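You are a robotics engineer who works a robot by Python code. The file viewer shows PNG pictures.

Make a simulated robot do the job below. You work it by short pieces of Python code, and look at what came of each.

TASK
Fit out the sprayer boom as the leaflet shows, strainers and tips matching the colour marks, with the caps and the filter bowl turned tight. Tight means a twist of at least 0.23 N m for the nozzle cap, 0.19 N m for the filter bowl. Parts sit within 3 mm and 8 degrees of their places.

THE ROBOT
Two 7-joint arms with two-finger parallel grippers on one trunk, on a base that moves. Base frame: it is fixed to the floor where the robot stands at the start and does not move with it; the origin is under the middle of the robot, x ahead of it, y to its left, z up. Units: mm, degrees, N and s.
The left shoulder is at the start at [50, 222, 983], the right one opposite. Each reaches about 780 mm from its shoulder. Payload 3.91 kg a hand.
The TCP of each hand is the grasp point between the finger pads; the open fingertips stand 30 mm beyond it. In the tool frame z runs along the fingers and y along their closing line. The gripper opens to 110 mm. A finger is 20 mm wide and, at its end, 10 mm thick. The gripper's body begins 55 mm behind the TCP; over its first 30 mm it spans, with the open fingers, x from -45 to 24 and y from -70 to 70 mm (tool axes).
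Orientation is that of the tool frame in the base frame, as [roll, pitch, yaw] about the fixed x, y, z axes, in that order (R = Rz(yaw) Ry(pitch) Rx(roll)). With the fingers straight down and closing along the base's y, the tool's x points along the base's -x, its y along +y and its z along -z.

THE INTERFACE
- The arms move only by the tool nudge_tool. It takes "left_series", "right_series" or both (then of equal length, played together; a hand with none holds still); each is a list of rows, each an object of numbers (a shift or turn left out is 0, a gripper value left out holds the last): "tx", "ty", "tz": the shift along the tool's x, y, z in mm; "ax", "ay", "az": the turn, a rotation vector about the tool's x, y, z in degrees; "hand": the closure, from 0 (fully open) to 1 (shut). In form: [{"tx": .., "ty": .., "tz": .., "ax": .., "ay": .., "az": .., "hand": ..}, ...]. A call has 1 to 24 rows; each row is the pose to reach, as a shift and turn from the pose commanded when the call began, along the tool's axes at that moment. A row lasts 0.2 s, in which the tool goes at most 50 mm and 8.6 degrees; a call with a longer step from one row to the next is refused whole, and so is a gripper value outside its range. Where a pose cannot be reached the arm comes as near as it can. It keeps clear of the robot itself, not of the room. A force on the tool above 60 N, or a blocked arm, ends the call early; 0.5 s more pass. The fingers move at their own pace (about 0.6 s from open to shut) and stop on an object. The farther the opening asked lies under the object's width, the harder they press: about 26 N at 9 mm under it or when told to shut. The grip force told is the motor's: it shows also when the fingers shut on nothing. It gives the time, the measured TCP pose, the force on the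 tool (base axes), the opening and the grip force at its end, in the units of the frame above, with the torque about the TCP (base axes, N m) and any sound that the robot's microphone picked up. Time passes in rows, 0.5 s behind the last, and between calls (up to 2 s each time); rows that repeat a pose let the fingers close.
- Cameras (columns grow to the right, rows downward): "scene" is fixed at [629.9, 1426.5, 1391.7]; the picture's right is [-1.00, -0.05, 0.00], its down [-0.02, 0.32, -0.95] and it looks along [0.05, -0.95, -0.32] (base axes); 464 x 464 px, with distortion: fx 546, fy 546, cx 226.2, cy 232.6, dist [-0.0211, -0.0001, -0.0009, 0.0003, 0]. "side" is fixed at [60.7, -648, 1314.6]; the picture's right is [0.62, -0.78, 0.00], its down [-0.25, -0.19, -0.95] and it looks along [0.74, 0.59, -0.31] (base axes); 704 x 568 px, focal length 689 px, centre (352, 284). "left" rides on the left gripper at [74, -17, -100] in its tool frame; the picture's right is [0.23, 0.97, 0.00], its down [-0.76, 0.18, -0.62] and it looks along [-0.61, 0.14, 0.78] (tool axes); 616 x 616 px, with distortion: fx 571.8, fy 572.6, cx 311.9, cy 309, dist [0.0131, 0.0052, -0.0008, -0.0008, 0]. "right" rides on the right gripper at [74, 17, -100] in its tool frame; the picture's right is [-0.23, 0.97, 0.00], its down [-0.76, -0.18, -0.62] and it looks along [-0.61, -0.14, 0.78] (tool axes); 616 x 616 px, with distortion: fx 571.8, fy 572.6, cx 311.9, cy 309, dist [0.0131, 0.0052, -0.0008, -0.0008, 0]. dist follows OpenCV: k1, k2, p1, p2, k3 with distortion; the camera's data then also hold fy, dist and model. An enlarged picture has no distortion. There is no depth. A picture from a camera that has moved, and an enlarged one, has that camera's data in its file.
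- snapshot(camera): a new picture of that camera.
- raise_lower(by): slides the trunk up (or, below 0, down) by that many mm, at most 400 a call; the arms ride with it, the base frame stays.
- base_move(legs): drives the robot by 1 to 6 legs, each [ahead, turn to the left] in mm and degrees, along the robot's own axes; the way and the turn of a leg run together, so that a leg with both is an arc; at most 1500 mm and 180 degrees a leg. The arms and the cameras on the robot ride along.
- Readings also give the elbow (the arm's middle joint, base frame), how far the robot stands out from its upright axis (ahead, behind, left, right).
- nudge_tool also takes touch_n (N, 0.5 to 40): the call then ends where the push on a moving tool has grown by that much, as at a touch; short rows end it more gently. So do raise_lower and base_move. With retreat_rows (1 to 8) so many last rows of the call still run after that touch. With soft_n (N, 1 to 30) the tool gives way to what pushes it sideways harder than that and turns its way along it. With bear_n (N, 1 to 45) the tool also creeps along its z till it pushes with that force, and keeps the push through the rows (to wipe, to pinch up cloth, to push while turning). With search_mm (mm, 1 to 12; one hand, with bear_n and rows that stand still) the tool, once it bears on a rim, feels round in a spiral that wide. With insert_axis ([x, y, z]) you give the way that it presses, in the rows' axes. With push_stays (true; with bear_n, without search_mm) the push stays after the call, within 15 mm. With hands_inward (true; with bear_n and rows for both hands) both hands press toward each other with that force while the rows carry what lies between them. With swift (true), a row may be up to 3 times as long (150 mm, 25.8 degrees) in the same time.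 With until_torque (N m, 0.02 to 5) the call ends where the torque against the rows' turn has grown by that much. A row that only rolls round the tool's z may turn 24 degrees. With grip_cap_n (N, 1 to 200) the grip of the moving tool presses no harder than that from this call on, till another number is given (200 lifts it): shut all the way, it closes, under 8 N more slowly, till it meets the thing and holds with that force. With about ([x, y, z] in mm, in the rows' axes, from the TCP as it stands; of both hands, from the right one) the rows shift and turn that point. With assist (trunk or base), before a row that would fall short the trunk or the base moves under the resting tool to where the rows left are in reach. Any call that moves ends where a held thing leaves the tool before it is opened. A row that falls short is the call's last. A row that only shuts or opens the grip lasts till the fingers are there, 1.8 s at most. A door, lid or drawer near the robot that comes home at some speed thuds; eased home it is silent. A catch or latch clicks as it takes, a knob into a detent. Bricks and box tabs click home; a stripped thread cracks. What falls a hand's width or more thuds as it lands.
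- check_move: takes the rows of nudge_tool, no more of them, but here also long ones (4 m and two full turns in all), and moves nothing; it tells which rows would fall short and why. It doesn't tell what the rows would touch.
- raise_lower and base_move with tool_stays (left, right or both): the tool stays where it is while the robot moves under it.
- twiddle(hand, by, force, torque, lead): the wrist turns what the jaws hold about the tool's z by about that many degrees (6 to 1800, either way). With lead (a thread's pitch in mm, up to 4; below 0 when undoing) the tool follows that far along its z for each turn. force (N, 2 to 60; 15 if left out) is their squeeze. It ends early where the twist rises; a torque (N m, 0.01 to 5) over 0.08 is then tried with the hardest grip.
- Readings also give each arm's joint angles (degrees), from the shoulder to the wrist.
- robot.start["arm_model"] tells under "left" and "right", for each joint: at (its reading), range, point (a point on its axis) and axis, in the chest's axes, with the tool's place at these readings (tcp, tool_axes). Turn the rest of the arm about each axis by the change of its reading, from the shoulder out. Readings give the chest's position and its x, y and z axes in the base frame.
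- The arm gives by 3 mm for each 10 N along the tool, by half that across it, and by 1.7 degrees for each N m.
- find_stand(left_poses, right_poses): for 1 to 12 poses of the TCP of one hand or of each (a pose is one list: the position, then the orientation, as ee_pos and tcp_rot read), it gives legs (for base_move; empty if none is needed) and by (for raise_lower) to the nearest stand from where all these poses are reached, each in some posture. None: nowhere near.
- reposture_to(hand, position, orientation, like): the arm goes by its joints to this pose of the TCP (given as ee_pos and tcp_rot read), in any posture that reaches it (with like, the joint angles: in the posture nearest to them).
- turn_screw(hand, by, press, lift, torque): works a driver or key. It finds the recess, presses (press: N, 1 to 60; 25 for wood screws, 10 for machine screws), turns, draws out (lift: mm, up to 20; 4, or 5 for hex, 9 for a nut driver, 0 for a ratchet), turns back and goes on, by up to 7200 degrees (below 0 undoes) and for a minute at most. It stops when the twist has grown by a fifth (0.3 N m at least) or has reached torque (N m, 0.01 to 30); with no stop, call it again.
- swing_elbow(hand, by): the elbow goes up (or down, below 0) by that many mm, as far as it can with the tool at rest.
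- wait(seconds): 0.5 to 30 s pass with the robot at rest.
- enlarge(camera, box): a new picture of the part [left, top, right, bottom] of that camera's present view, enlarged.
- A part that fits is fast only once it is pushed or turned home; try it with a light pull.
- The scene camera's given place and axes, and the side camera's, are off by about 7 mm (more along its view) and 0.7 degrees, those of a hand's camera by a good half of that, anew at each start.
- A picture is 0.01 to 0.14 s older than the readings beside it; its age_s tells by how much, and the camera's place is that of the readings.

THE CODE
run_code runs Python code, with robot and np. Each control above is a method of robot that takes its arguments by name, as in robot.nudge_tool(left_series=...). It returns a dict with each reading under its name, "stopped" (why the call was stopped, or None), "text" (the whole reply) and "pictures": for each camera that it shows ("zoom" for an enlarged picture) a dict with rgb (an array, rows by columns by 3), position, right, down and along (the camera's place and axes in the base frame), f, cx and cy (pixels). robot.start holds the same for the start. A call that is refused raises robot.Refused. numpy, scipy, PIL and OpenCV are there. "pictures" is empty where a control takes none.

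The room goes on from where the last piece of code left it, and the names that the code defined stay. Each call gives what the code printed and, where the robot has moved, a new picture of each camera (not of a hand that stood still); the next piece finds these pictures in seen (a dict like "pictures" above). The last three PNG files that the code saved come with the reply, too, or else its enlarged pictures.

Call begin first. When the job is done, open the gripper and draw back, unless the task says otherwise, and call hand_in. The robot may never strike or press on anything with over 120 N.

Request:
begin()

```text
The code runs in /workdir/runs/start0.
time: 0.0
left_ee_pos: [287.6, 183.8, 1181.3]
left_tcp_rot: [-179.8, 0.1, 180.0]
left_wrist_force: [-0.5, 1.0, -1.0]
left_torque: [-0.01, 0.0, 0.03]
left_gripper_width: 110.2
left_finger_force: 0.0
left_joint angles: [-12.8, 146.7, 61.6, 85.6, -29.8, 115.2, -130.2]
left_elbow: [112.6, 372.0, 1234.7]
right_ee_pos: [326.5, -98.2, 1184.9]
right_tcp_rot: [179.8, 0.0, 180.0]
right_wrist_force: [-0.1, -0.2, -0.5]
right_torque: [-0.02, -0.01, 0.01]
right_gripper_width: 110.1
right_finger_force: 0.1
right_joint angles: [153.9, 20.0, -105.2, 72.5, -33.9, 115.2, -122.6]
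right_elbow: [181.7, -306.1, 1236.6]
trunk travel left (down, up): [-225.0, 257.0]
robot x, y, heading: [-0.6, 0.2, 0.0]
stands out: [374.0, 293.0, 445.0, 376.0]
chest position: [-0.0, 0.2, 982.2]
chest axes: [[1.0, 0.0, 0.0], [0.0, 1.0, 0.0], [0.0, 0.0, 1.0]]
at 0 s; pictures: scene, right, left, side
```

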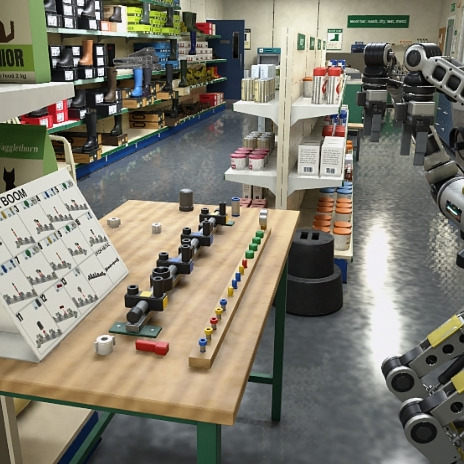

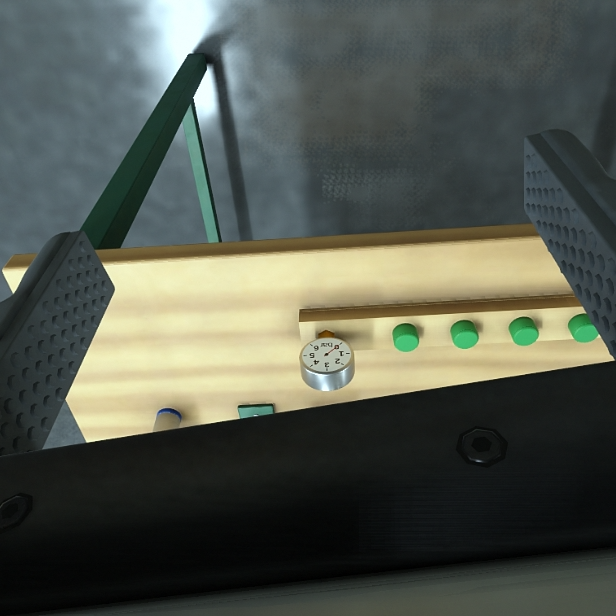

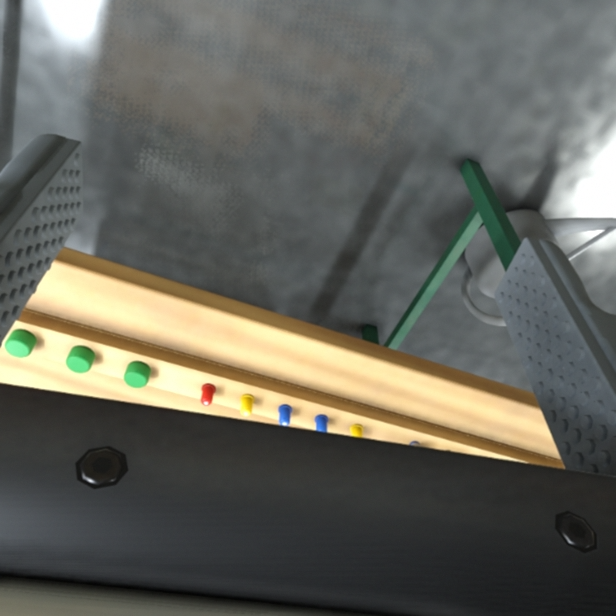

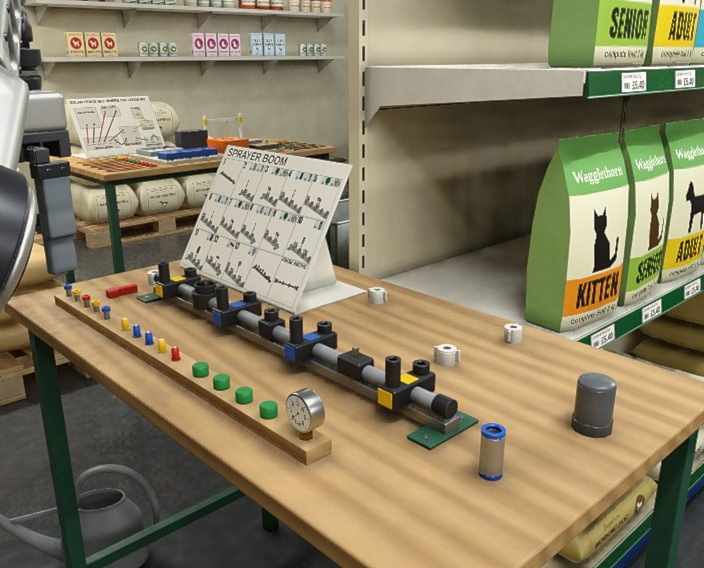

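```python
from PIL import Image
import json
print(robot.start.keys())
print(json.dumps(robot.start["arm_model"],default=str))
def zoom(cam,box,name):
    r=robot.enlarge(camera=cam,box=box)
    p=r['pictures']['zoom']
    Image.fromarray(p['rgb']).save(name)
    return p
z=zoom('side',[175,135,365,325],'a.png'); print({k:v for k,v in z.items() if k!='rgb'}, z['rgb'].shape)
z=zoom('scene',[0,160,140,370],'b.png')
z=zoom('side',[40,240,300,420],'c.png')
```

```text
dict_keys(['stopped', 'text', 'time', 'left_ee_pos', 'left_tcp_rot', 'left_wrist_force', 'left_torque', 'left_gripper_width', 'left_finger_force', 'left_joint angles', 'left_elbow', 'right_ee_pos', 'right_tcp_rot', 'right_wrist_force', 'right_torque', 'right_gripper_width', 'right_finger_force', 'right_joint angles', 'right_elbow', 'trunk travel left (down, up)', 'robot x, y, heading', 'stands out', 'chest position', 'chest axes', 'pictures', 'arm_model'])
{"left": {"at": [-12.76, 146.67, 61.62, 85.56, -29.76, 115.16, -130.21], "range": [[-66.0, 170.0], [-23.0, 147.0], [-147.0, 147.0], [2.0, 144.0], [-164.0, 164.0], [-115.0, 115.0], [-172.0, 172.0]], "point": [[50.0, 157.8, 0.0], [50.0, 222.2, 0.0], [66.5, 271.3, 72.8], [116.3, 371.1, 249.8], [172.8, 319.5, 305.0], [287.0, 184.3, 388.9], [287.1, 184.2, 333.9]], "axis": [[0.0, -1.0, 0.0], [0.9753, 0.0, -0.2208], [-0.1845, -0.5495, -0.8149], [0.8004, 0.3972, -0.449], [-0.5829, 0.6903, -0.4286], [0.7642, 0.645, -0.0006], [-0.002, 0.0032, 1.0]], "slides": [false, false, false, false, false, false, false], "tcp": [287.4, 183.7, 199.0], "tool_axes": [[-1.0, 0.0008, -0.002], [0.0008, 1.0, -0.0032], [0.002, -0.0032, -1.0]]}, "right": {"at": [153.89, 19.96, -105.23, 72.47, -33.93, 115.16, -122.62], "range": [[-66.0, 170.0], [-23.0, 147.0], [-147.0, 147.0], [2.0, 144.0],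 [-164.0, 164.0], [-115.0, 115.0], [-172.0, 172.0]], "point": [[50.0, -157.8, 0.0], [50.0, -222.2, 0.0], [86.9, -252.7, 75.4], [180.7, -305.7, 254.8], [231.3, -247.4, 309.1], [326.8, -98.2, 392.5], [326.8, -98.2, 337.5]], "axis": [[0.0, -1.0, 0.0], [0.898, 0.0, -0.4401], [0.4136, -0.3414, 0.844], [-0.827, 0.2469, 0.5051], [0.4877, 0.762, 0.426], [-0.8423, 0.539, 0.0002], [0.0003, 0.0009, -1.0]], "slides": [false, false, false, false, false, false, false], "tcp": [326.8, -98.0, 202.5], "tool_axes": [[-1.0, -0.0001, -0.0003], [-0.0001, 1.0, 0.0009], [0.0003, 0.0009, -1.0]]}}
{'position': array([  60.7, -648. , 1314.6]), 'right': array([ 0.6202, -0.7844,  0.    ]), 'down': array([-0.2457, -0.1943, -0.9497]), 'along': array([ 0.745 ,  0.589 , -0.3132]), 'f': 2059.1, 'cx': 597.1, 'cy': 445.4, 'age_s': 0.053} (568, 704, 3)
at 0 s; pictures: a.png, b.png, c.png
```

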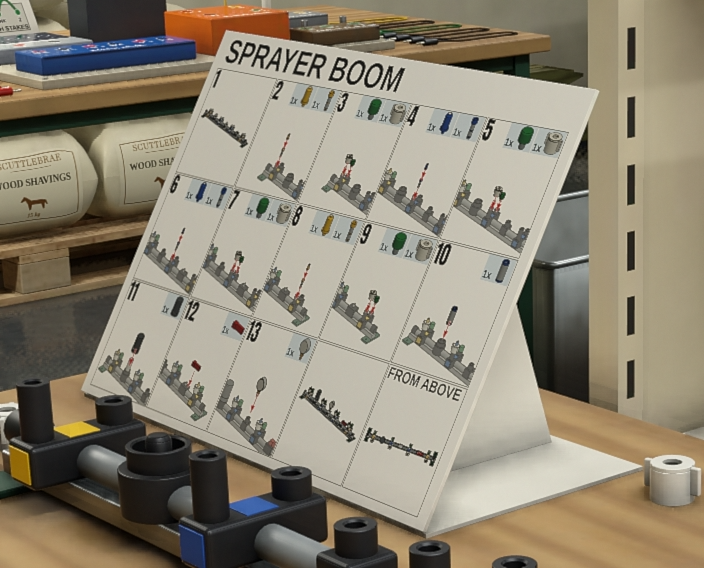

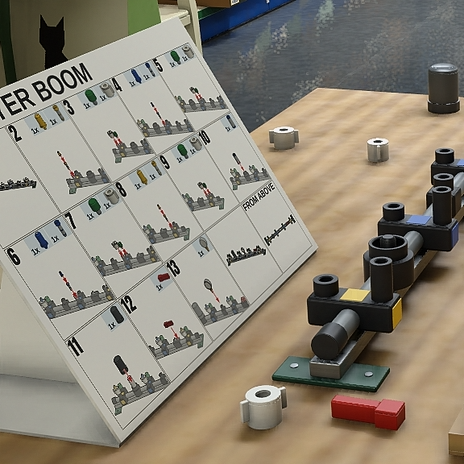

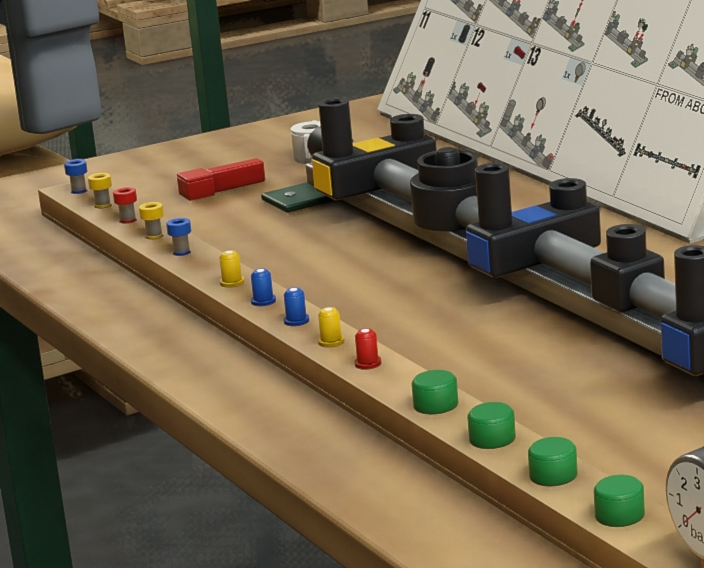

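```python
z=zoom('side',[215,150,290,225],'a.png')
z=zoom('side',[270,160,350,240],'b.png')
z=zoom('side',[290,300,520,490],'c.png')
```

```text
at 0 s; pictures: a.png, b.png, c.png
```

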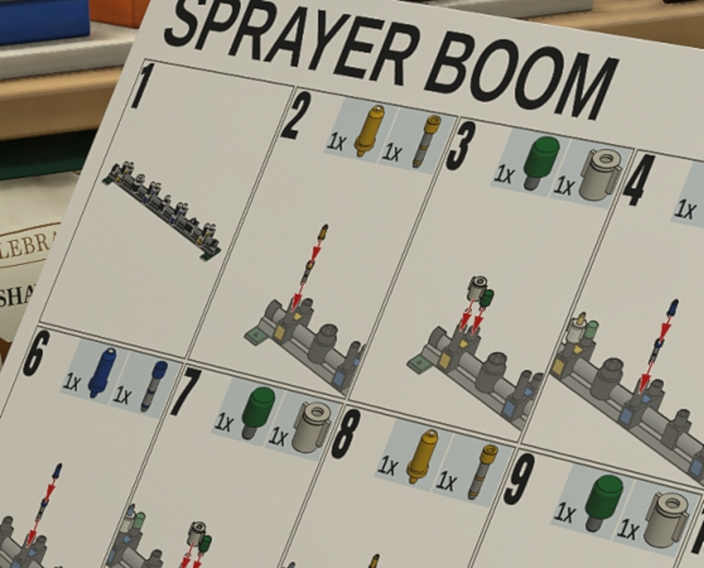

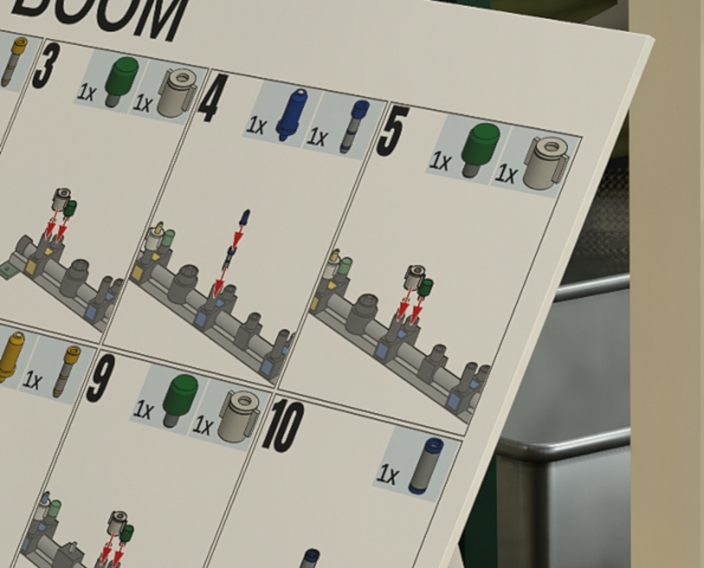

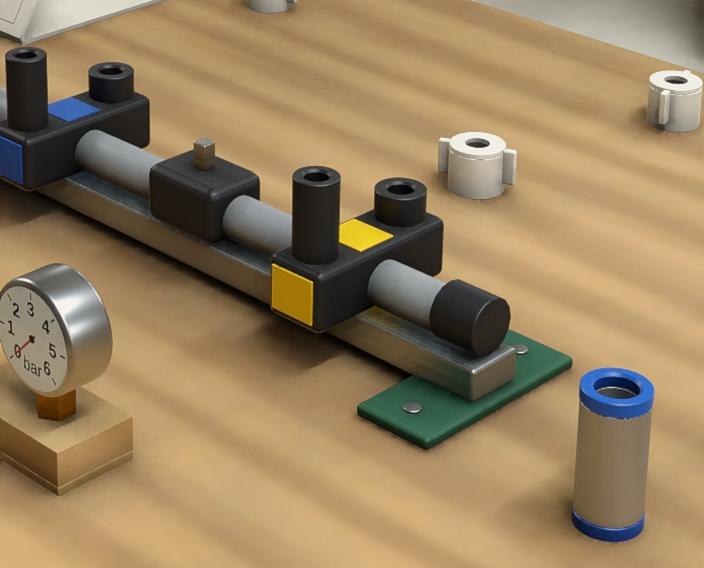

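```python
import cv2
from scipy.spatial.transform import Rotation as Rot
print({k:{a:b for a,b in v.items() if a!='rgb'} for k,v in robot.start['pictures'].items()})
def ray(p,u,v):
    f=p['f']; fy=p.get('fy',f)
    K=np.array([[f,0,p['cx']],[0,fy,p['cy']],[0,0,1.]])
    if p.get('dist') is not None:
        xy=cv2.undistortPoints(np.array([[[u,v]]],float),K,np.array(p['dist'],float))[0,0]
    else: xy=[(u-p['cx'])/f,(v-p['cy'])/fy]
    d=np.array(p['right'])*xy[0]+np.array(p['down'])*xy[1]+np.array(p['along'])
    return np.array(p['position'],float),d/np.linalg.norm(d)
def proj(p,X):
    X=np.atleast_2d(np.array(X,float))-np.array(p['position'])
    c=np.stack([X@np.array(p['right']),X@np.array(p['down']),X@np.array(p['along'])],1)
    f=p['f']; fy=p.get('fy',f)
    K=np.array([[f,0,p['cx']],[0,fy,p['cy']],[0,0,1.]])
    d=np.array(p['dist'],float) if p.get('dist') is not None else np.zeros(5)
    return cv2.projectPoints(c,np.zeros(3),np.zeros(3),K,d)[0][:,0]
def tri(rs):
    A=np.zeros((3,3));b=np.zeros(3)
    for o,d in rs:
        M=np.eye(3)-np.outer(d,d);A+=M;b+=M@o
    X=np.linalg.solve(A,b)
    return X,[float(np.linalg.norm(np.cross(X-o,d))) for o,d in rs]
def onz(p,u,v,z):
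    o,d=ray(p,u,v); return o+d*(z-o[2])/d[2]
np.set_printoptions(precision=1,suppress=True,linewidth=160)
S=robot.start['pictures']
sc,sd=S['scene'],S['side']
for n,a,b in [('bowl top',(186,190),(596,378)),('filter top',(235,198),(493,429)),('cap near leaflet',(104,339),(154,272)),('cap2',(156,224),(446,347)),('cap3',(114,219),(513,326)),('strainer1',(202,340),(68,285)),('gauge',(263,216),(305,410)),('handle',(152,343),(122,287))]:
    print(n,tri([ray(sc,*a),ray(sd,*b)]))
print(tri([ray(S['right'],405,334),ray(sd,268,405)]))
print(tri([ray(S['left'],137,373),ray(sd,200,366)]))
```

```text
{'scene': {'position': array([ 629.9, 1426.5, 1391.7]), 'right': array([-0.9986, -0.0534,  0.    ]), 'down': array([-0.0171,  0.3193, -0.9475]), 'along': array([ 0.0506, -0.9462, -0.3197]), 'f': 546.0, 'cx': 226.2, 'cy': 232.6, 'fy': 546.0, 'dist': array([-0.0211, -0.0001, -0.0009,  0.0003,  0.    ]), 'model': 'radial', 'age_s': 0.044}, 'right': {'position': array([ 253.2,  -82.4, 1285.6]), 'right': array([0.2279, 0.9737, 0.0016]), 'down': array([ 0.7619, -0.1792,  0.6224]), 'along': array([ 0.6063, -0.1406, -0.7828]), 'f': 571.8, 'cx': 311.9, 'cy': 309.0, 'fy': 572.6, 'dist': array([ 0.0131,  0.0052, -0.0008, -0.0008,  0.    ]), 'model': 'radial', 'age_s': 0.036}, 'left': {'position': array([ 213.9,  166. , 1281.9]), 'right': array([-0.2267,  0.9739, -0.004 ]), 'down': array([0.7607, 0.1796, 0.6237]), 'along': array([ 0.6083,  0.1383, -0.7816]), 'f': 571.8, 'cx': 311.9, 'cy': 309.0, 'fy': 572.6, 'dist': array([ 0.0131,  0.0052, -0.0008, -0.0008,  0.    ]), 'model': 'radial', 'age_s': 0.034}, 'side': {'position': array([  60.7, -648. , 1314.6]), 'right': array([ 0.6202, -0.7844,  0.    ]), 'down': array([-0.2457, -0.1943, -0.9497]), 'along': array([ 0.745 ,  0.589 , -0.3132]), 'f': 688.8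, 'cx': 352.0, 'cy': 284.0, 'age_s': 0.053}}
bowl top (array([ 867.7, -400.8,  928.9]), [1.7330423235260042, 1.733042323525885])
filter top (array([ 695.7, -347.5,  916.3]), [0.9399399125270294, 0.9399399125268852])
cap near leaflet (array([900.4, 550.9, 881.9]), [3.3169522617176, 3.3169522617176272])
cap2 (array([ 929.1, -148.4,  883.8]), [0.38195693896932276, 0.38195693896917265])
cap3 (array([1070.8, -192.9,  884.6]), [1.4486939141653767, 1.4486939141654844])
strainer1 (array([716.3, 569.1, 896.5]), [3.4802718852888357, 3.4802718852888117])
gauge (array([ 602.9, -148.1,  913.9]), [0.5825993439859838, 0.5825993439857198])
handle (array([813.7, 541.3, 871.9]), [2.2547809608373446, 2.2547809608372034])
(array([607.9, -77.6, 892.7]), [2.0446001172951638, 2.0446001172952664])
(array([637.2,  88.9, 888.8]), [1.075873590084927, 1.0758735900851188])
at 0 s; pictures: none, as the robot has not moved
```

```python
for n,a in [('near-left corner',(234,414)),('near right corner',(299,211)),('far right',(128,200))]:
    print(n,onz(sc,*a,865))
for n,a in [('near-left',(6,299)),('edge',(200,445)),('edge',(360,566)),('leaflet bl',(179,262)),('leaflet br',(294,312)),('far right corner',(703,400))]:
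    print(n,onz(sd,*a,865))
print(tri([ray(sc,66,166),ray(sd,351,166)]))
print(onz(sc,38,362,865),onz(sc,128,273,865))
z=zoom('side',[185,190,275,290],'a.png')
z=zoom('side',[245,205,335,310],'b.png')
z=zoom('scene',[0,270,110,365],'c.png')
```

```text
near-left corner [655.3 729.9 865. ]
near right corner [ 477.1 -376.2  865. ]
far right [1093.1 -486.5  865. ]
near-left [637.2 670.  865. ]
edge [523.3 -45.9 865. ]
edge [ 478.  -327.6  865. ]
leaflet bl [1009.7  611.2  865. ]
leaflet br [933.3 179.  865. ]
far right corner [1029.6 -499.2  865. ]
(array([1081.5,  160.4, 1122.3]), [3.0910676907636248, 3.0910676907643784])
[1008.8  604.   865. ] [939.4 193.3 865. ]
at 0 s; pictures: a.png, b.png, c.png
```

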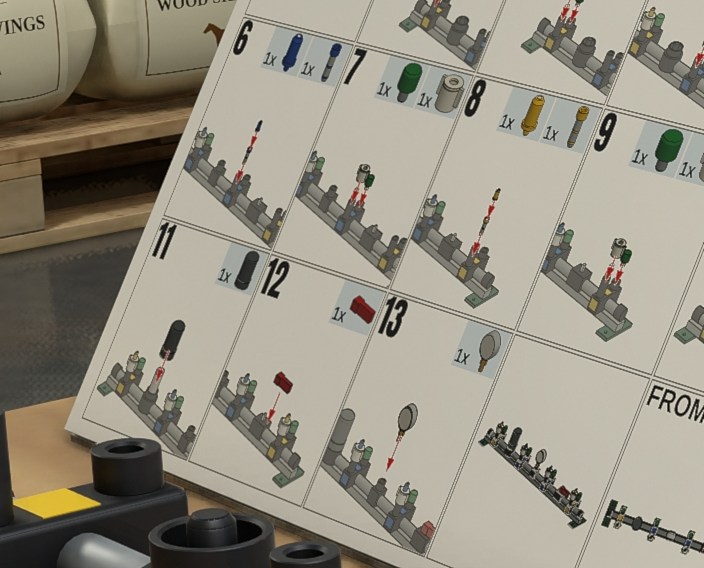

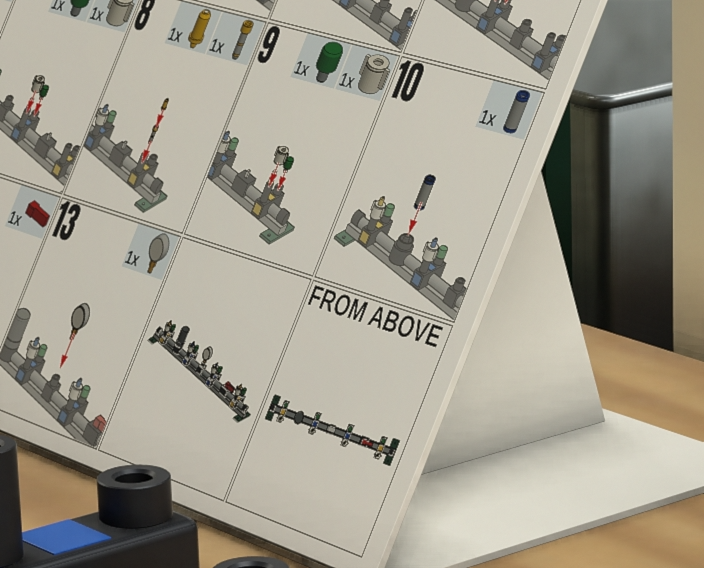

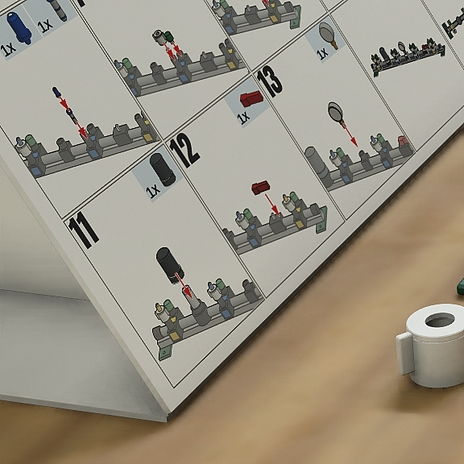

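```python
print('cap4',onz(sd,377,290,884))
for y in (60,100,150):
    for px in [(384,375),(400,381),(405,425),(422,432)]:
        o,d=ray(sc,*px); print(y,px,o+d*(y-o[1])/d[1])
LAST={'r':robot.start}
def rpy2R(r): return Rot.from_euler('xyz',r,degrees=True).as_matrix()
def R2rpy(R): return Rot.from_matrix(R).as_euler('xyz',degrees=True)
def upd(r): LAST['r']=r; return r
def pose(h):
    r=LAST['r']; return np.array(r[h+'_ee_pos'],float),rpy2R(r[h+'_tcp_rot'])
def Rdown(yaw=0,tilt=0,side=0):
    # fingers down; yaw about z; tilt>0: fingers point forward
    R0=np.diag([-1.,1,-1])
    return Rot.from_euler('z',yaw,degrees=True).as_matrix()@Rot.from_euler('y',-tilt,degrees=True).as_matrix()@Rot.from_euler('x',side,degrees=True).as_matrix()@R0
def show(r,h=None):
    hs=[h] if h else ['left','right']
    s='t=%.1f stop=%s'%(r['time'],r['stopped'])
    for h in hs:
        s+='\n %s pos %s rot %s F %s T %s w %.1f g %.1f q %s'%(h,r[h+'_ee_pos'],r[h+'_tcp_rot'],r[h+'_wrist_force'],r[h+'_torque'],r[h+'_gripper_width'],r[h+'_finger_force'],r[h+'_joint angles'])
    print(s)
p=dict(position=[0,0,0])
for pos in [[1070,-193,880],[1100,100,880],[929,-148,880],[900,551,880]]:
    for tilt in (0,30,50):
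        r=robot.find_stand(right_poses=[list(pos)+list(R2rpy(Rdown(-9,tilt)))])
        print(pos,tilt,r['text'])
z=zoom('scene',[340,250,464,464],'c.png')
```

```text
cap4 [1085.9  100.5  884. ]
60 (384, 375) [251.  60. 508.]
60 (400, 381) [203.8  60.  489.5]
60 (405, 425) [173.4  60.  338.5]
60 (422, 432) [120.9  60.  315.2]
100 (384, 375) [262.1 100.  533.9]
100 (400, 381) [216.3 100.  515.9]
100 (405, 425) [186.7 100.  369.3]
100 (422, 432) [135.8 100.  346.8]
150 (384, 375) [276.  150.  566.2]
150 (400, 381) [231.9 150.  548.9]
150 (405, 425) [203.4 150.  407.8]
150 (422, 432) [154.4 150.  386.1]
[1070, -193, 880] 0 legs: [[0.0, -14.0], [309.2, 0.0], [0.0, 74.0]]
by: 100.0
[1070, -193, 880] 30 legs: [[0.0, 21.8], [403.9, 0.0], [0.0, 8.2]]
by: 0.0
[1070, -193, 880] 50 legs: [[375.0, 0.0], [0.0, 15.0]]
by: 0.0
[1100, 100, 880] 0 legs: [[0.0, 31.0], [437.3, 0.0], [0.0, 29.0]]
by: 100.0
[1100, 100, 880] 30 legs: [[0.0, 31.0], [437.3, 0.0], [0.0, -1.0]]
by: 0.0
[1100, 100, 880] 50 legs: [[0.0, 33.7], [540.8, 0.0], [0.0, -33.7]]
by: 0.0
[929, -148, 880] 0 legs: [[375.0, 0.0], [0.0, 15.0]]
by: 0.0
[929, -148, 880] 30 legs: [[375.0, 0.0]]
by: 0.0
[929, -148, 880] 50 legs: [[300.0, 0.0]]
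by: 0.0
[900, 551, 880] 0 legs: [[0.0, 50.2], [585.8, 0.0], [0.0, -20.2]]
by: 0.0
[900, 551, 880] 30 legs: [[0.0, 54.5], [645.2, 0.0], [0.0, -54.5]]
by: 0.0
[900, 551, 880] 50 legs: [[0.0, 54.5], [645.2, 0.0], [0.0, -54.5]]
by: 0.0
at 0 s; pictures: scene, side, c.png
```

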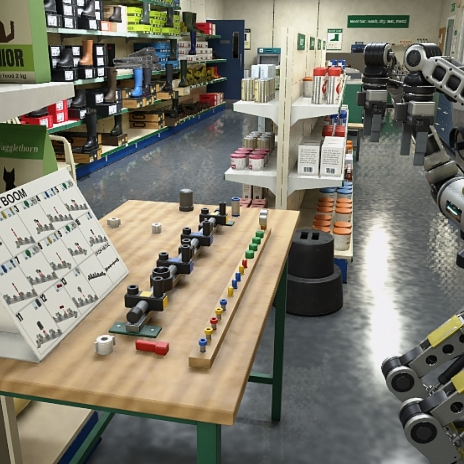

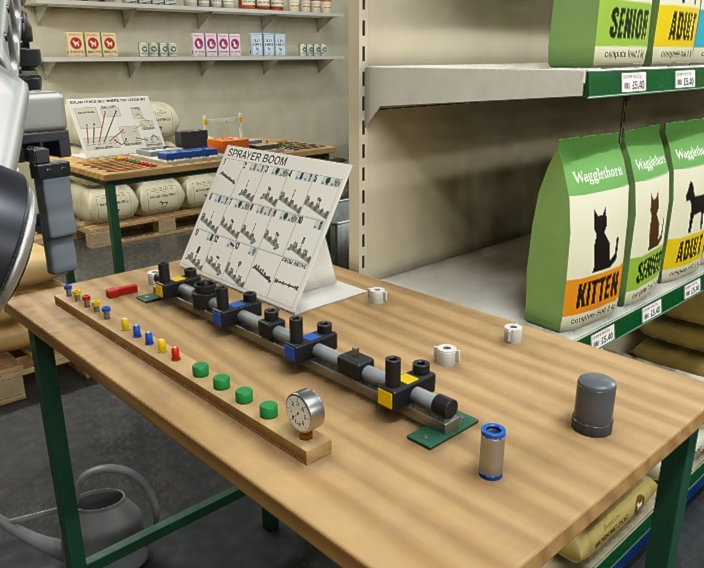

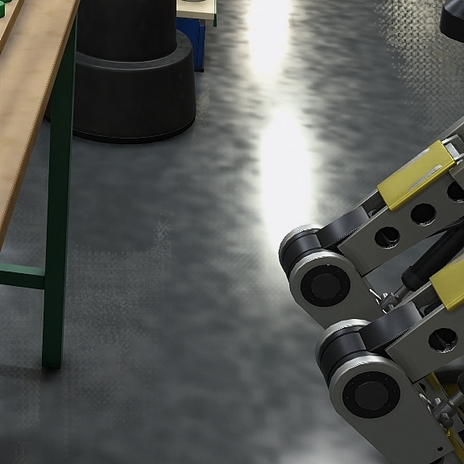

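```python
L=S['left'];Rr=S['right']
print('leg foot FL',onz(L,468,163,0),'leg foot FR',onz(Rr,198,57,0), 'BL', onz(L,368,328,0))
print('can',onz(L,510,225,0),onz(L,470,270,0),onz(sd,105,515,200),onz(sd,105,565,50), onz(sd,5,520,250))
print(tri([ray(L,612,225),ray(sd,3,520)]))
print('stool',onz(sc,310,312,0))
r=upd(robot.raise_lower(by=120)); print(r['text'])
```

```text
leg foot FL [694.6 653.6   0. ] leg foot FR [ 530.1 -393.     0. ] BL [1243.2  569.8    0. ]
can [827.6 824.3   0. ] [981.3 780.    0. ] [837.4 772.6 200. ] [823.  779.7  50. ] [641.5 881.7 250. ]
(array([656.5, 908.5, 236. ]), [9.466194790884854, 9.46619479088466])
stool [  309.7 -1334.2     0. ]
time: 2.0
left_ee_pos: [288.0, 183.2, 1300.9]
left_tcp_rot: [-179.8, 0.1, 180.0]
left_wrist_force: [-0.5, 0.1, -0.8]
left_torque: [0.0, 0.01, 0.02]
left_gripper_width: 110.2
left_finger_force: 0.0
left_joint angles: [-12.8, 146.5, 61.7, 85.7, -29.8, 115.1, -130.1]
left_elbow: [116.6, 371.2, 1352.9]
right_ee_pos: [327.1, -98.3, 1304.3]
right_tcp_rot: [179.8, 0.0, 180.0]
right_wrist_force: [-0.5, -0.5, -0.1]
right_torque: [0.02, 0.01, 0.02]
right_gripper_width: 110.1
right_finger_force: 0.0
right_joint angles: [153.9, 20.0, -105.3, 72.6, -33.9, 115.1, -122.6]
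right_elbow: [180.9, -305.7, 1355.9]
trunk travel left (down, up): [-345.0, 137.0]
robot x, y, heading: [-0.6, 0.2, 0.0]
stands out: [374.0, 293.0, 445.0, 376.0]
chest position: [0.3, -0.6, 1102.5]
chest axes: [[1.0, 0.0, -0.0001], [0.0, 1.0, 0.0], [0.0001, 0.0, 1.0]]
at 2 s; pictures: scene, right, left, side
```

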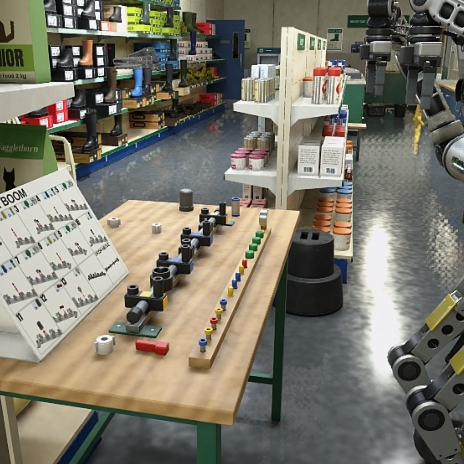

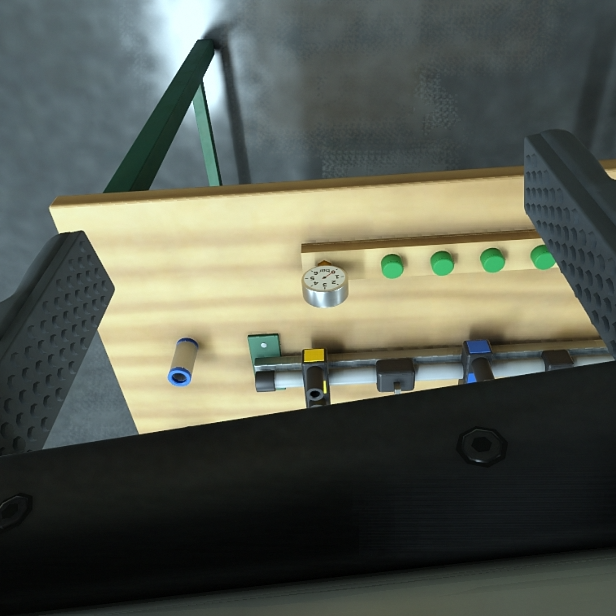

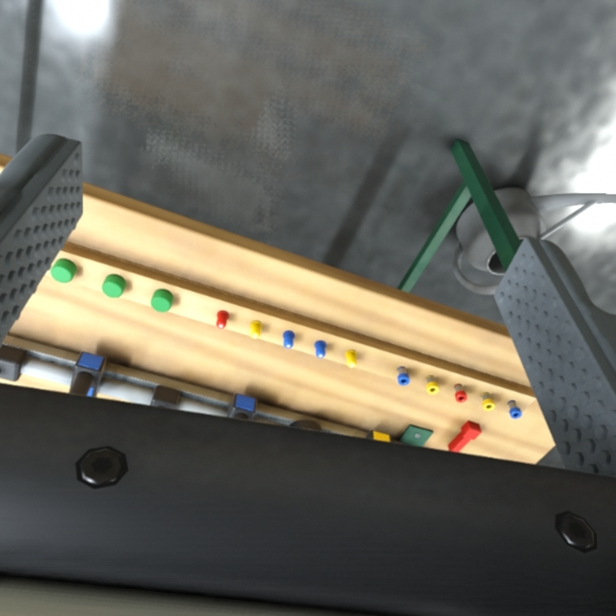

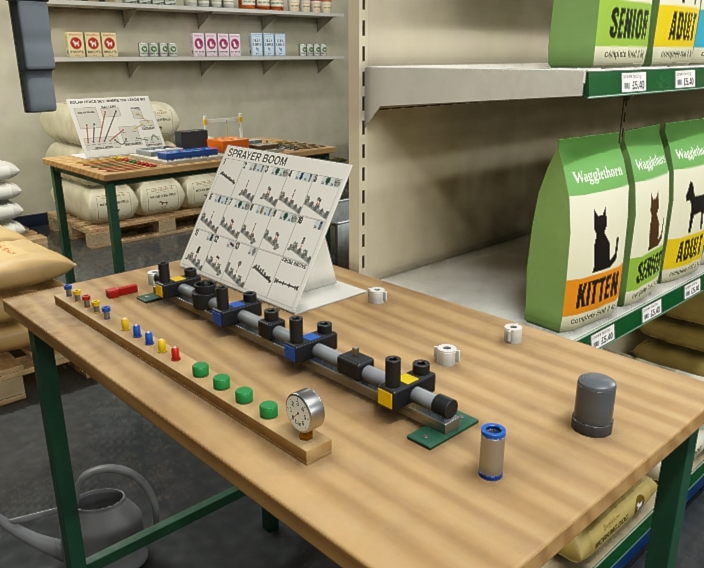

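```python
TH=-9.2
def base():
    return np.array(LAST['r']['robot x, y, heading'],float)
def wrap(a): return (a+180)%360-180
def drive_to(x,y,hd,back=False,**kw):
    b=base(); d=np.array([x,y])-b[:2]; L=np.linalg.norm(d); a=np.degrees(np.arctan2(d[1],d[0]))
    if back: a=wrap(a+180); L=-L
    legs=[[0,wrap(a-b[2])],[L,0],[0,wrap(hd-a)]]
    r=upd(robot.base_move(legs=[[float(a),float(b)] for a,b in legs],**kw)); print(legs,r['stopped'],r['robot x, y, heading'],r['stands out'])
    return r
r=drive_to(250,228,TH); show(r)
```

```text
[[0, np.float64(42.271412925392866)], [np.float64(338.66384513260346), 0], [0, np.float64(-51.47141292539288)]] None [249.7, 223.8, -8.8] [373.0, 293.0, 445.0, 376.0]
t=8.6 stop=None
 left pos [561.1, 361.1, 1301.9] rot [-179.8, 0.0, 170.9] F [1.2, 1.1, -0.1] T [-0.03, 0.04, 0.0] w 110.2 g 0.0 q [-12.9, 146.7, 61.7, 85.5, -29.8, 115.2, -130.2]
 right pos [554.8, 79.0, 1305.1] rot [179.9, 0.0, 171.0] F [-0.1, -0.6, 1.3] T [0.02, 0.0, -0.01] w 110.1 g 0.0 q [153.9, 20.1, -105.1, 72.7, -33.9, 115.1, -122.5]
at 9 s; pictures: scene, right, left, side
```

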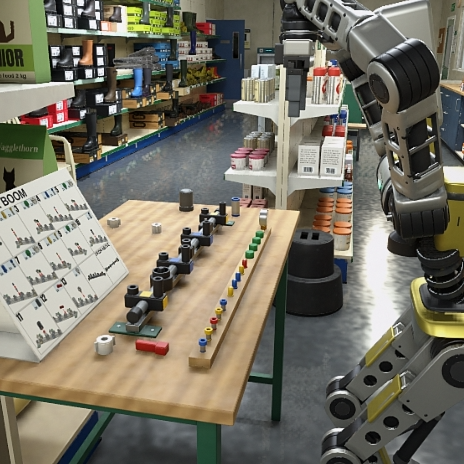

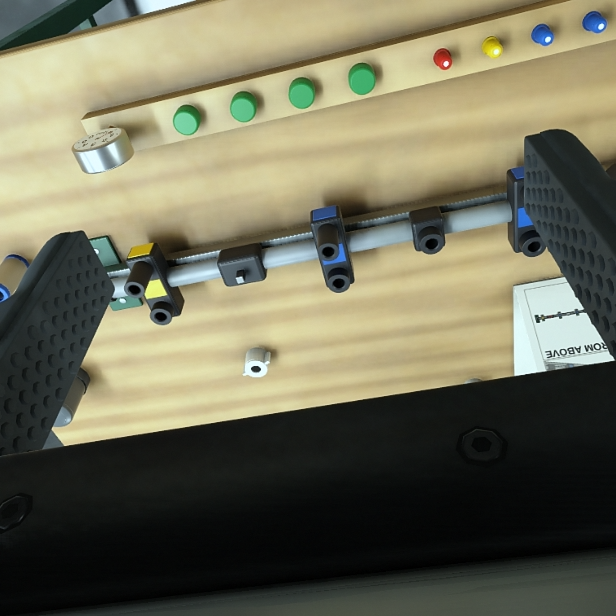

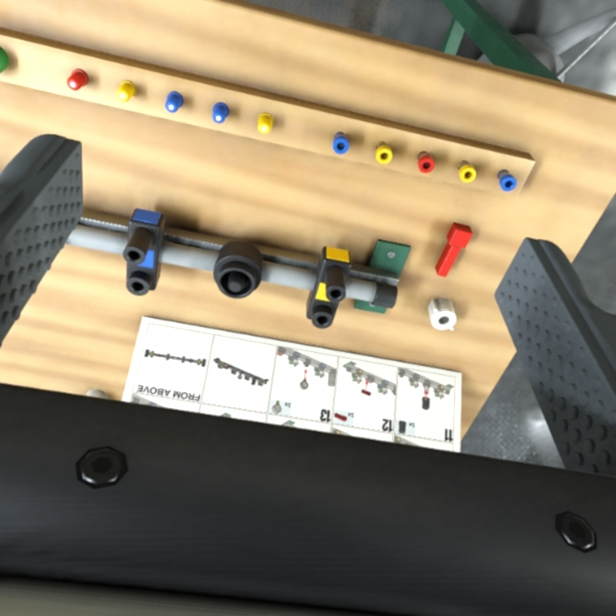

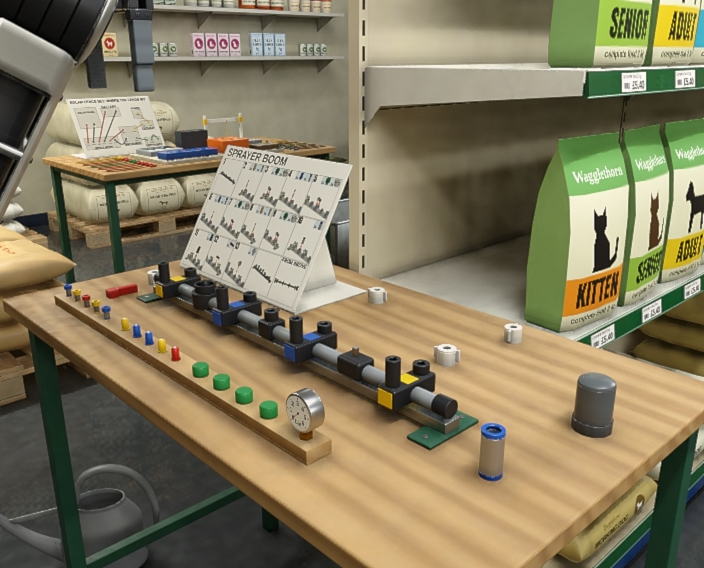

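```python
def mkrows(h,P,R=None,step=35,astep=7,grip=None,nmin=1,p0=None,R0=None):
    if p0 is None: p0,R0=pose(h)
    if R is None: R=R0
    d=R0.T@(np.array(P,float)-p0); rv=Rot.from_matrix(R0.T@R).as_rotvec(degrees=True)
    n=int(max(nmin,np.ceil(np.linalg.norm(d)/step),np.ceil(np.linalg.norm(rv)/astep)))
    rows=[]
    for i in range(1,n+1):
        s=i/n; row=dict(zip(['tx','ty','tz','ax','ay','az'],[float(x) for x in list(d*s)+list(rv*s)]))
        if grip is not None: row['hand']=float(grip)
        rows.append(row)
    return rows
def nudge(h,rows,**kw):
    return upd(robot.nudge_tool(**{h+'_series':rows},**kw))
def chk(h,P,R=None):
    rows=mkrows(h,P,R)
    if len(rows)>24: rows=mkrows(h,P,R,step=1e4,astep=1e4,nmin=24)
    r=robot.check_move(**{h+'_series':rows}); return r
def move(h,P,R=None,step=35,astep=7,grip=None,hold=1,quiet=False,**kw):
    if R is None: R=pose(h)[1]
    for k in range(6):
        rows=mkrows(h,P,R,step,astep,grip)
        last=len(rows)+hold<=24
        rows=(rows+[rows[-1]]*hold) if last else rows[:22]
        r=nudge(h,rows,**kw)
        if last or r['stopped']: break
    p,Rn=pose(h); e=np.array(P)-p; ea=np.degrees(Rot.from_matrix(Rn.T@R).magnitude())
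    if not quiet or r['stopped'] or np.linalg.norm(e)>2.5 or ea>1.5:
        print(h,'at',p,'err',e,'%.1f'%ea,'F',r[h+'_wrist_force'],'w',r[h+'_gripper_width'],'stop',r['stopped'])
    return r
r=chk('left',[720,330,1130],Rdown(TH,15)); print(r.keys()); print(r['text'])
r=chk('right',[640,0,1130],Rdown(TH,0)); print(r['text'])
```

```text
dict_keys(['stopped', 'text', 'every row is in reach', 'pictures'])
every row is in reach
every row is in reach
at 9 s; pictures: scene, side
```

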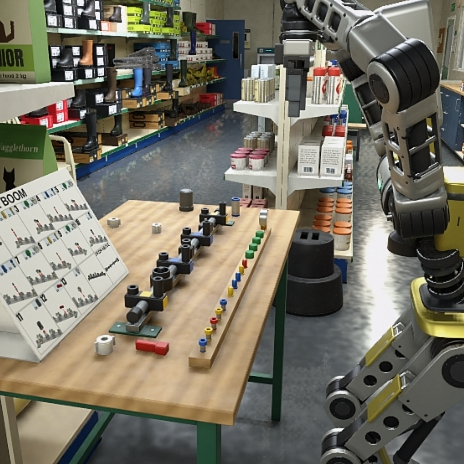

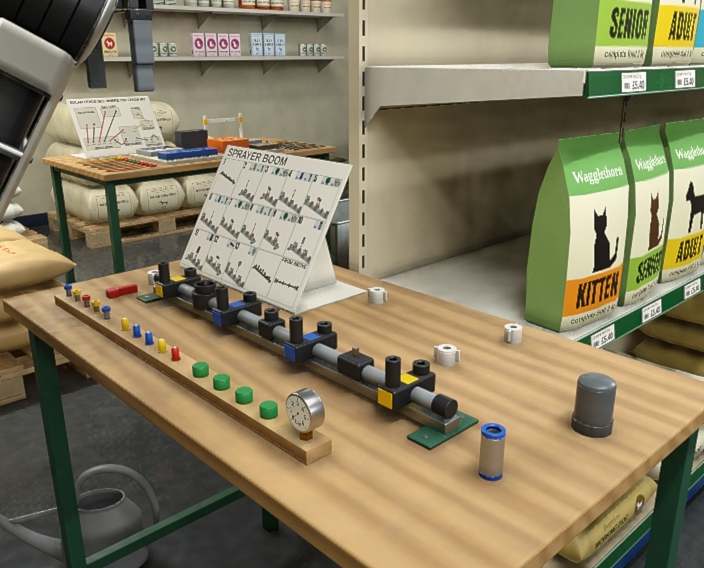

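```python
r=move('left',[760,385,1110],Rdown(TH-8,28)); show(r,'left')
r=move('right',[640,0,1130],Rdown(TH,0)); show(r,'right')
```

```text
left at [ 759.6  387.9 1111.1] err [ 0.4 -2.9 -1.1] 0.1 F [-0.5, 0.6, 1.0] w 110.2 stop None
t=10.6 stop=None
 left pos [759.6, 387.9, 1111.1] rot [179.9, 27.9, 162.8] F [-0.5, 0.6, 1.0] T [0.0, 0.01, 0.0] w 110.2 g 0.0 q [-32.5, 130.8, 49.7, 105.7, -72.5, 66.8, -141.3]
right at [ 639.4   -3.2 1126.8] err [0.6 3.2 3.2] 0.2 F [-0.1, 0.1, -0.7] w 110.1 stop None
t=12.6 stop=None
 right pos [639.4, -3.2, 1126.8] rot [179.9, 0.0, 171.0] F [-0.1, 0.1, -0.7] T [-0.02, -0.01, 0.01] w 110.1 g 0.2 q [138.1, 34.4, -115.8, 92.6, -51.7, 93.4, -129.7]
at 13 s; pictures: scene, right, left, side
```

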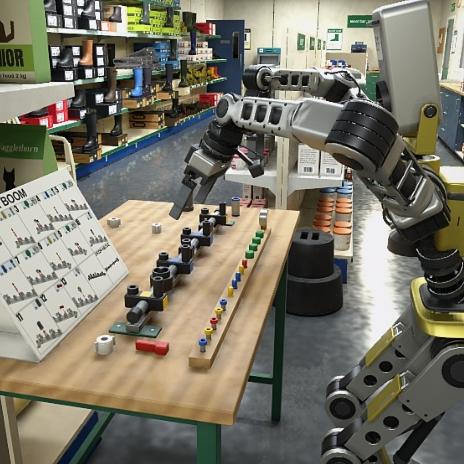

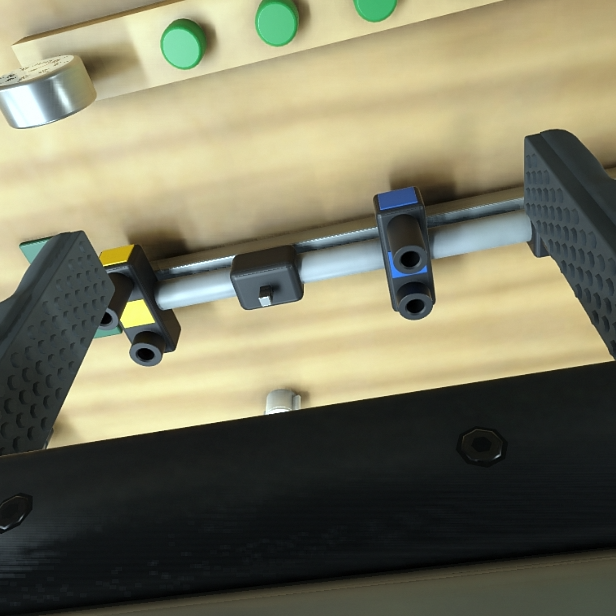

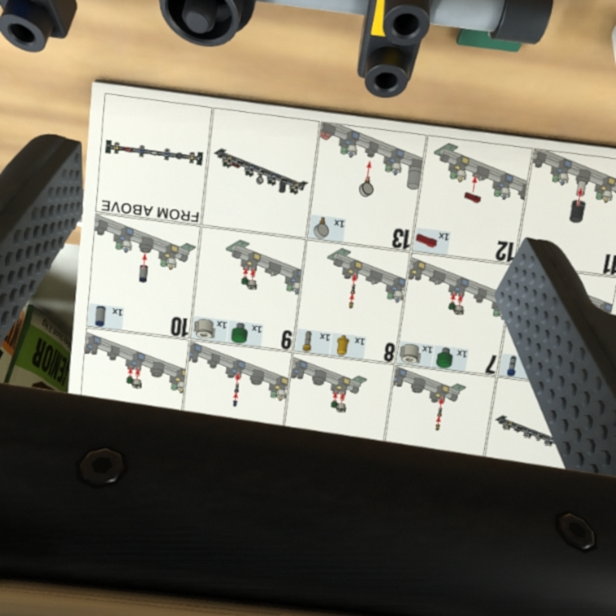

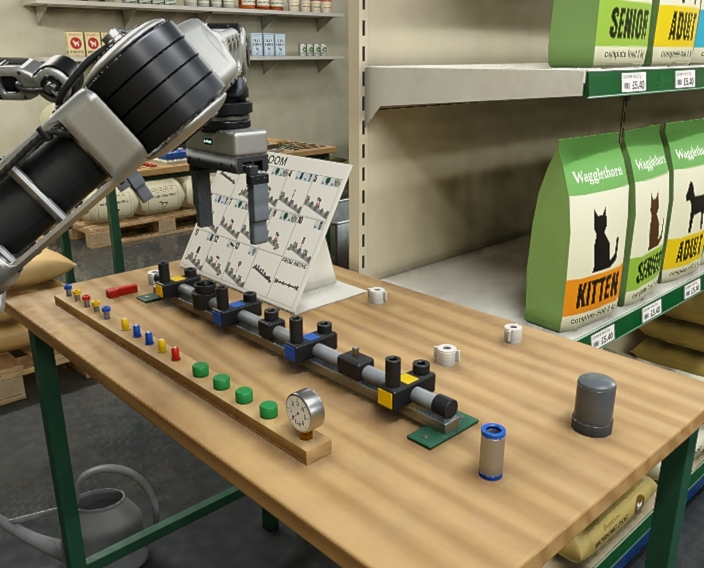

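```python
def zoomr(cam,box,name):
    p=robot.enlarge(camera=cam,box=box)['pictures']['zoom']
    Image.fromarray(p['rgb'][::-1,::-1]).save(name); return p
z=zoomr('left',[100,100,210,210],'a.png')
z=zoomr('left',[208,115,318,225],'b.png')
z=zoomr('left',[310,100,540,270],'c.png')
```

```text
at 13 s; pictures: a.png, b.png, c.png
```

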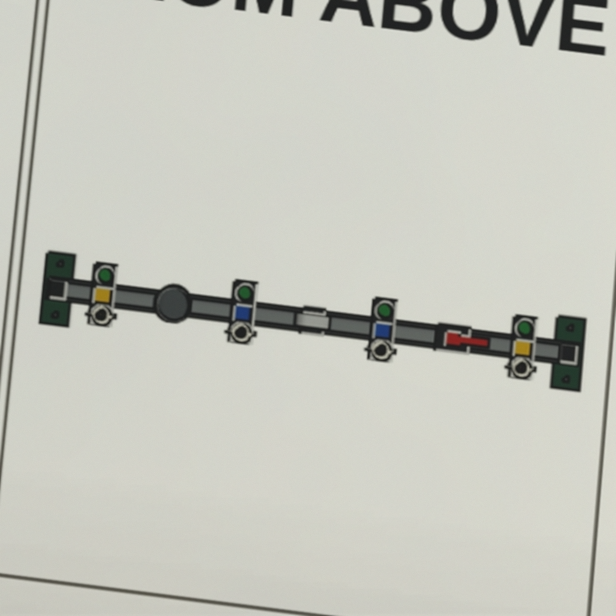

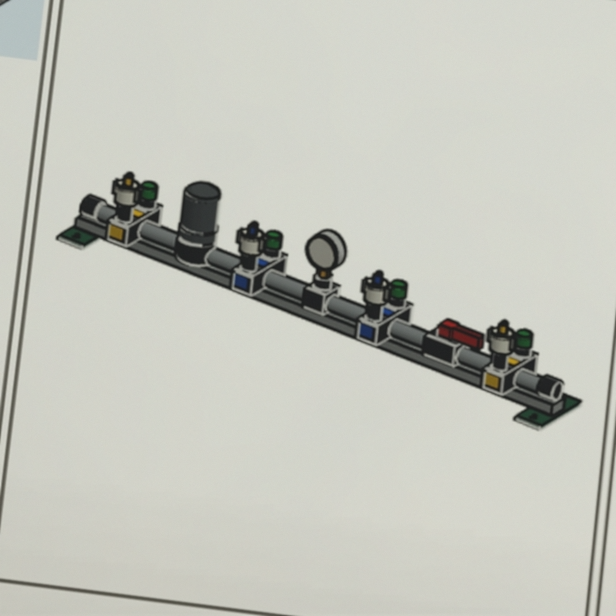

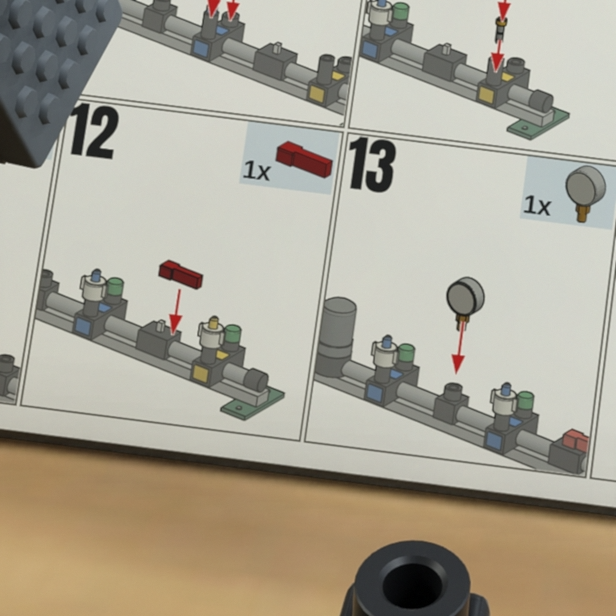

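```python
import time
t=time.time()
z=zoom('right',[350,180,470,330],'a.png'); print(time.time()-t); print({k:v for k,v in z.items() if k!='rgb'})
z=zoom('side',[55,275,135,335],'b.png')
z=zoom('side',[110,305,210,380],'c.png')
```

```text
2.6746950149536133
{'position': array([ 567.2,   24.7, 1228.8]), 'right': array([0.4, 0.9, 0. ]), 'down': array([ 0.7, -0.3,  0.6]), 'along': array([ 0.6, -0.2, -0.8]), 'f': 2353.3, 'cx': -95.6, 'cy': 529.4, 'age_s': 0.027}
at 13 s; pictures: a.png, b.png, c.png
```

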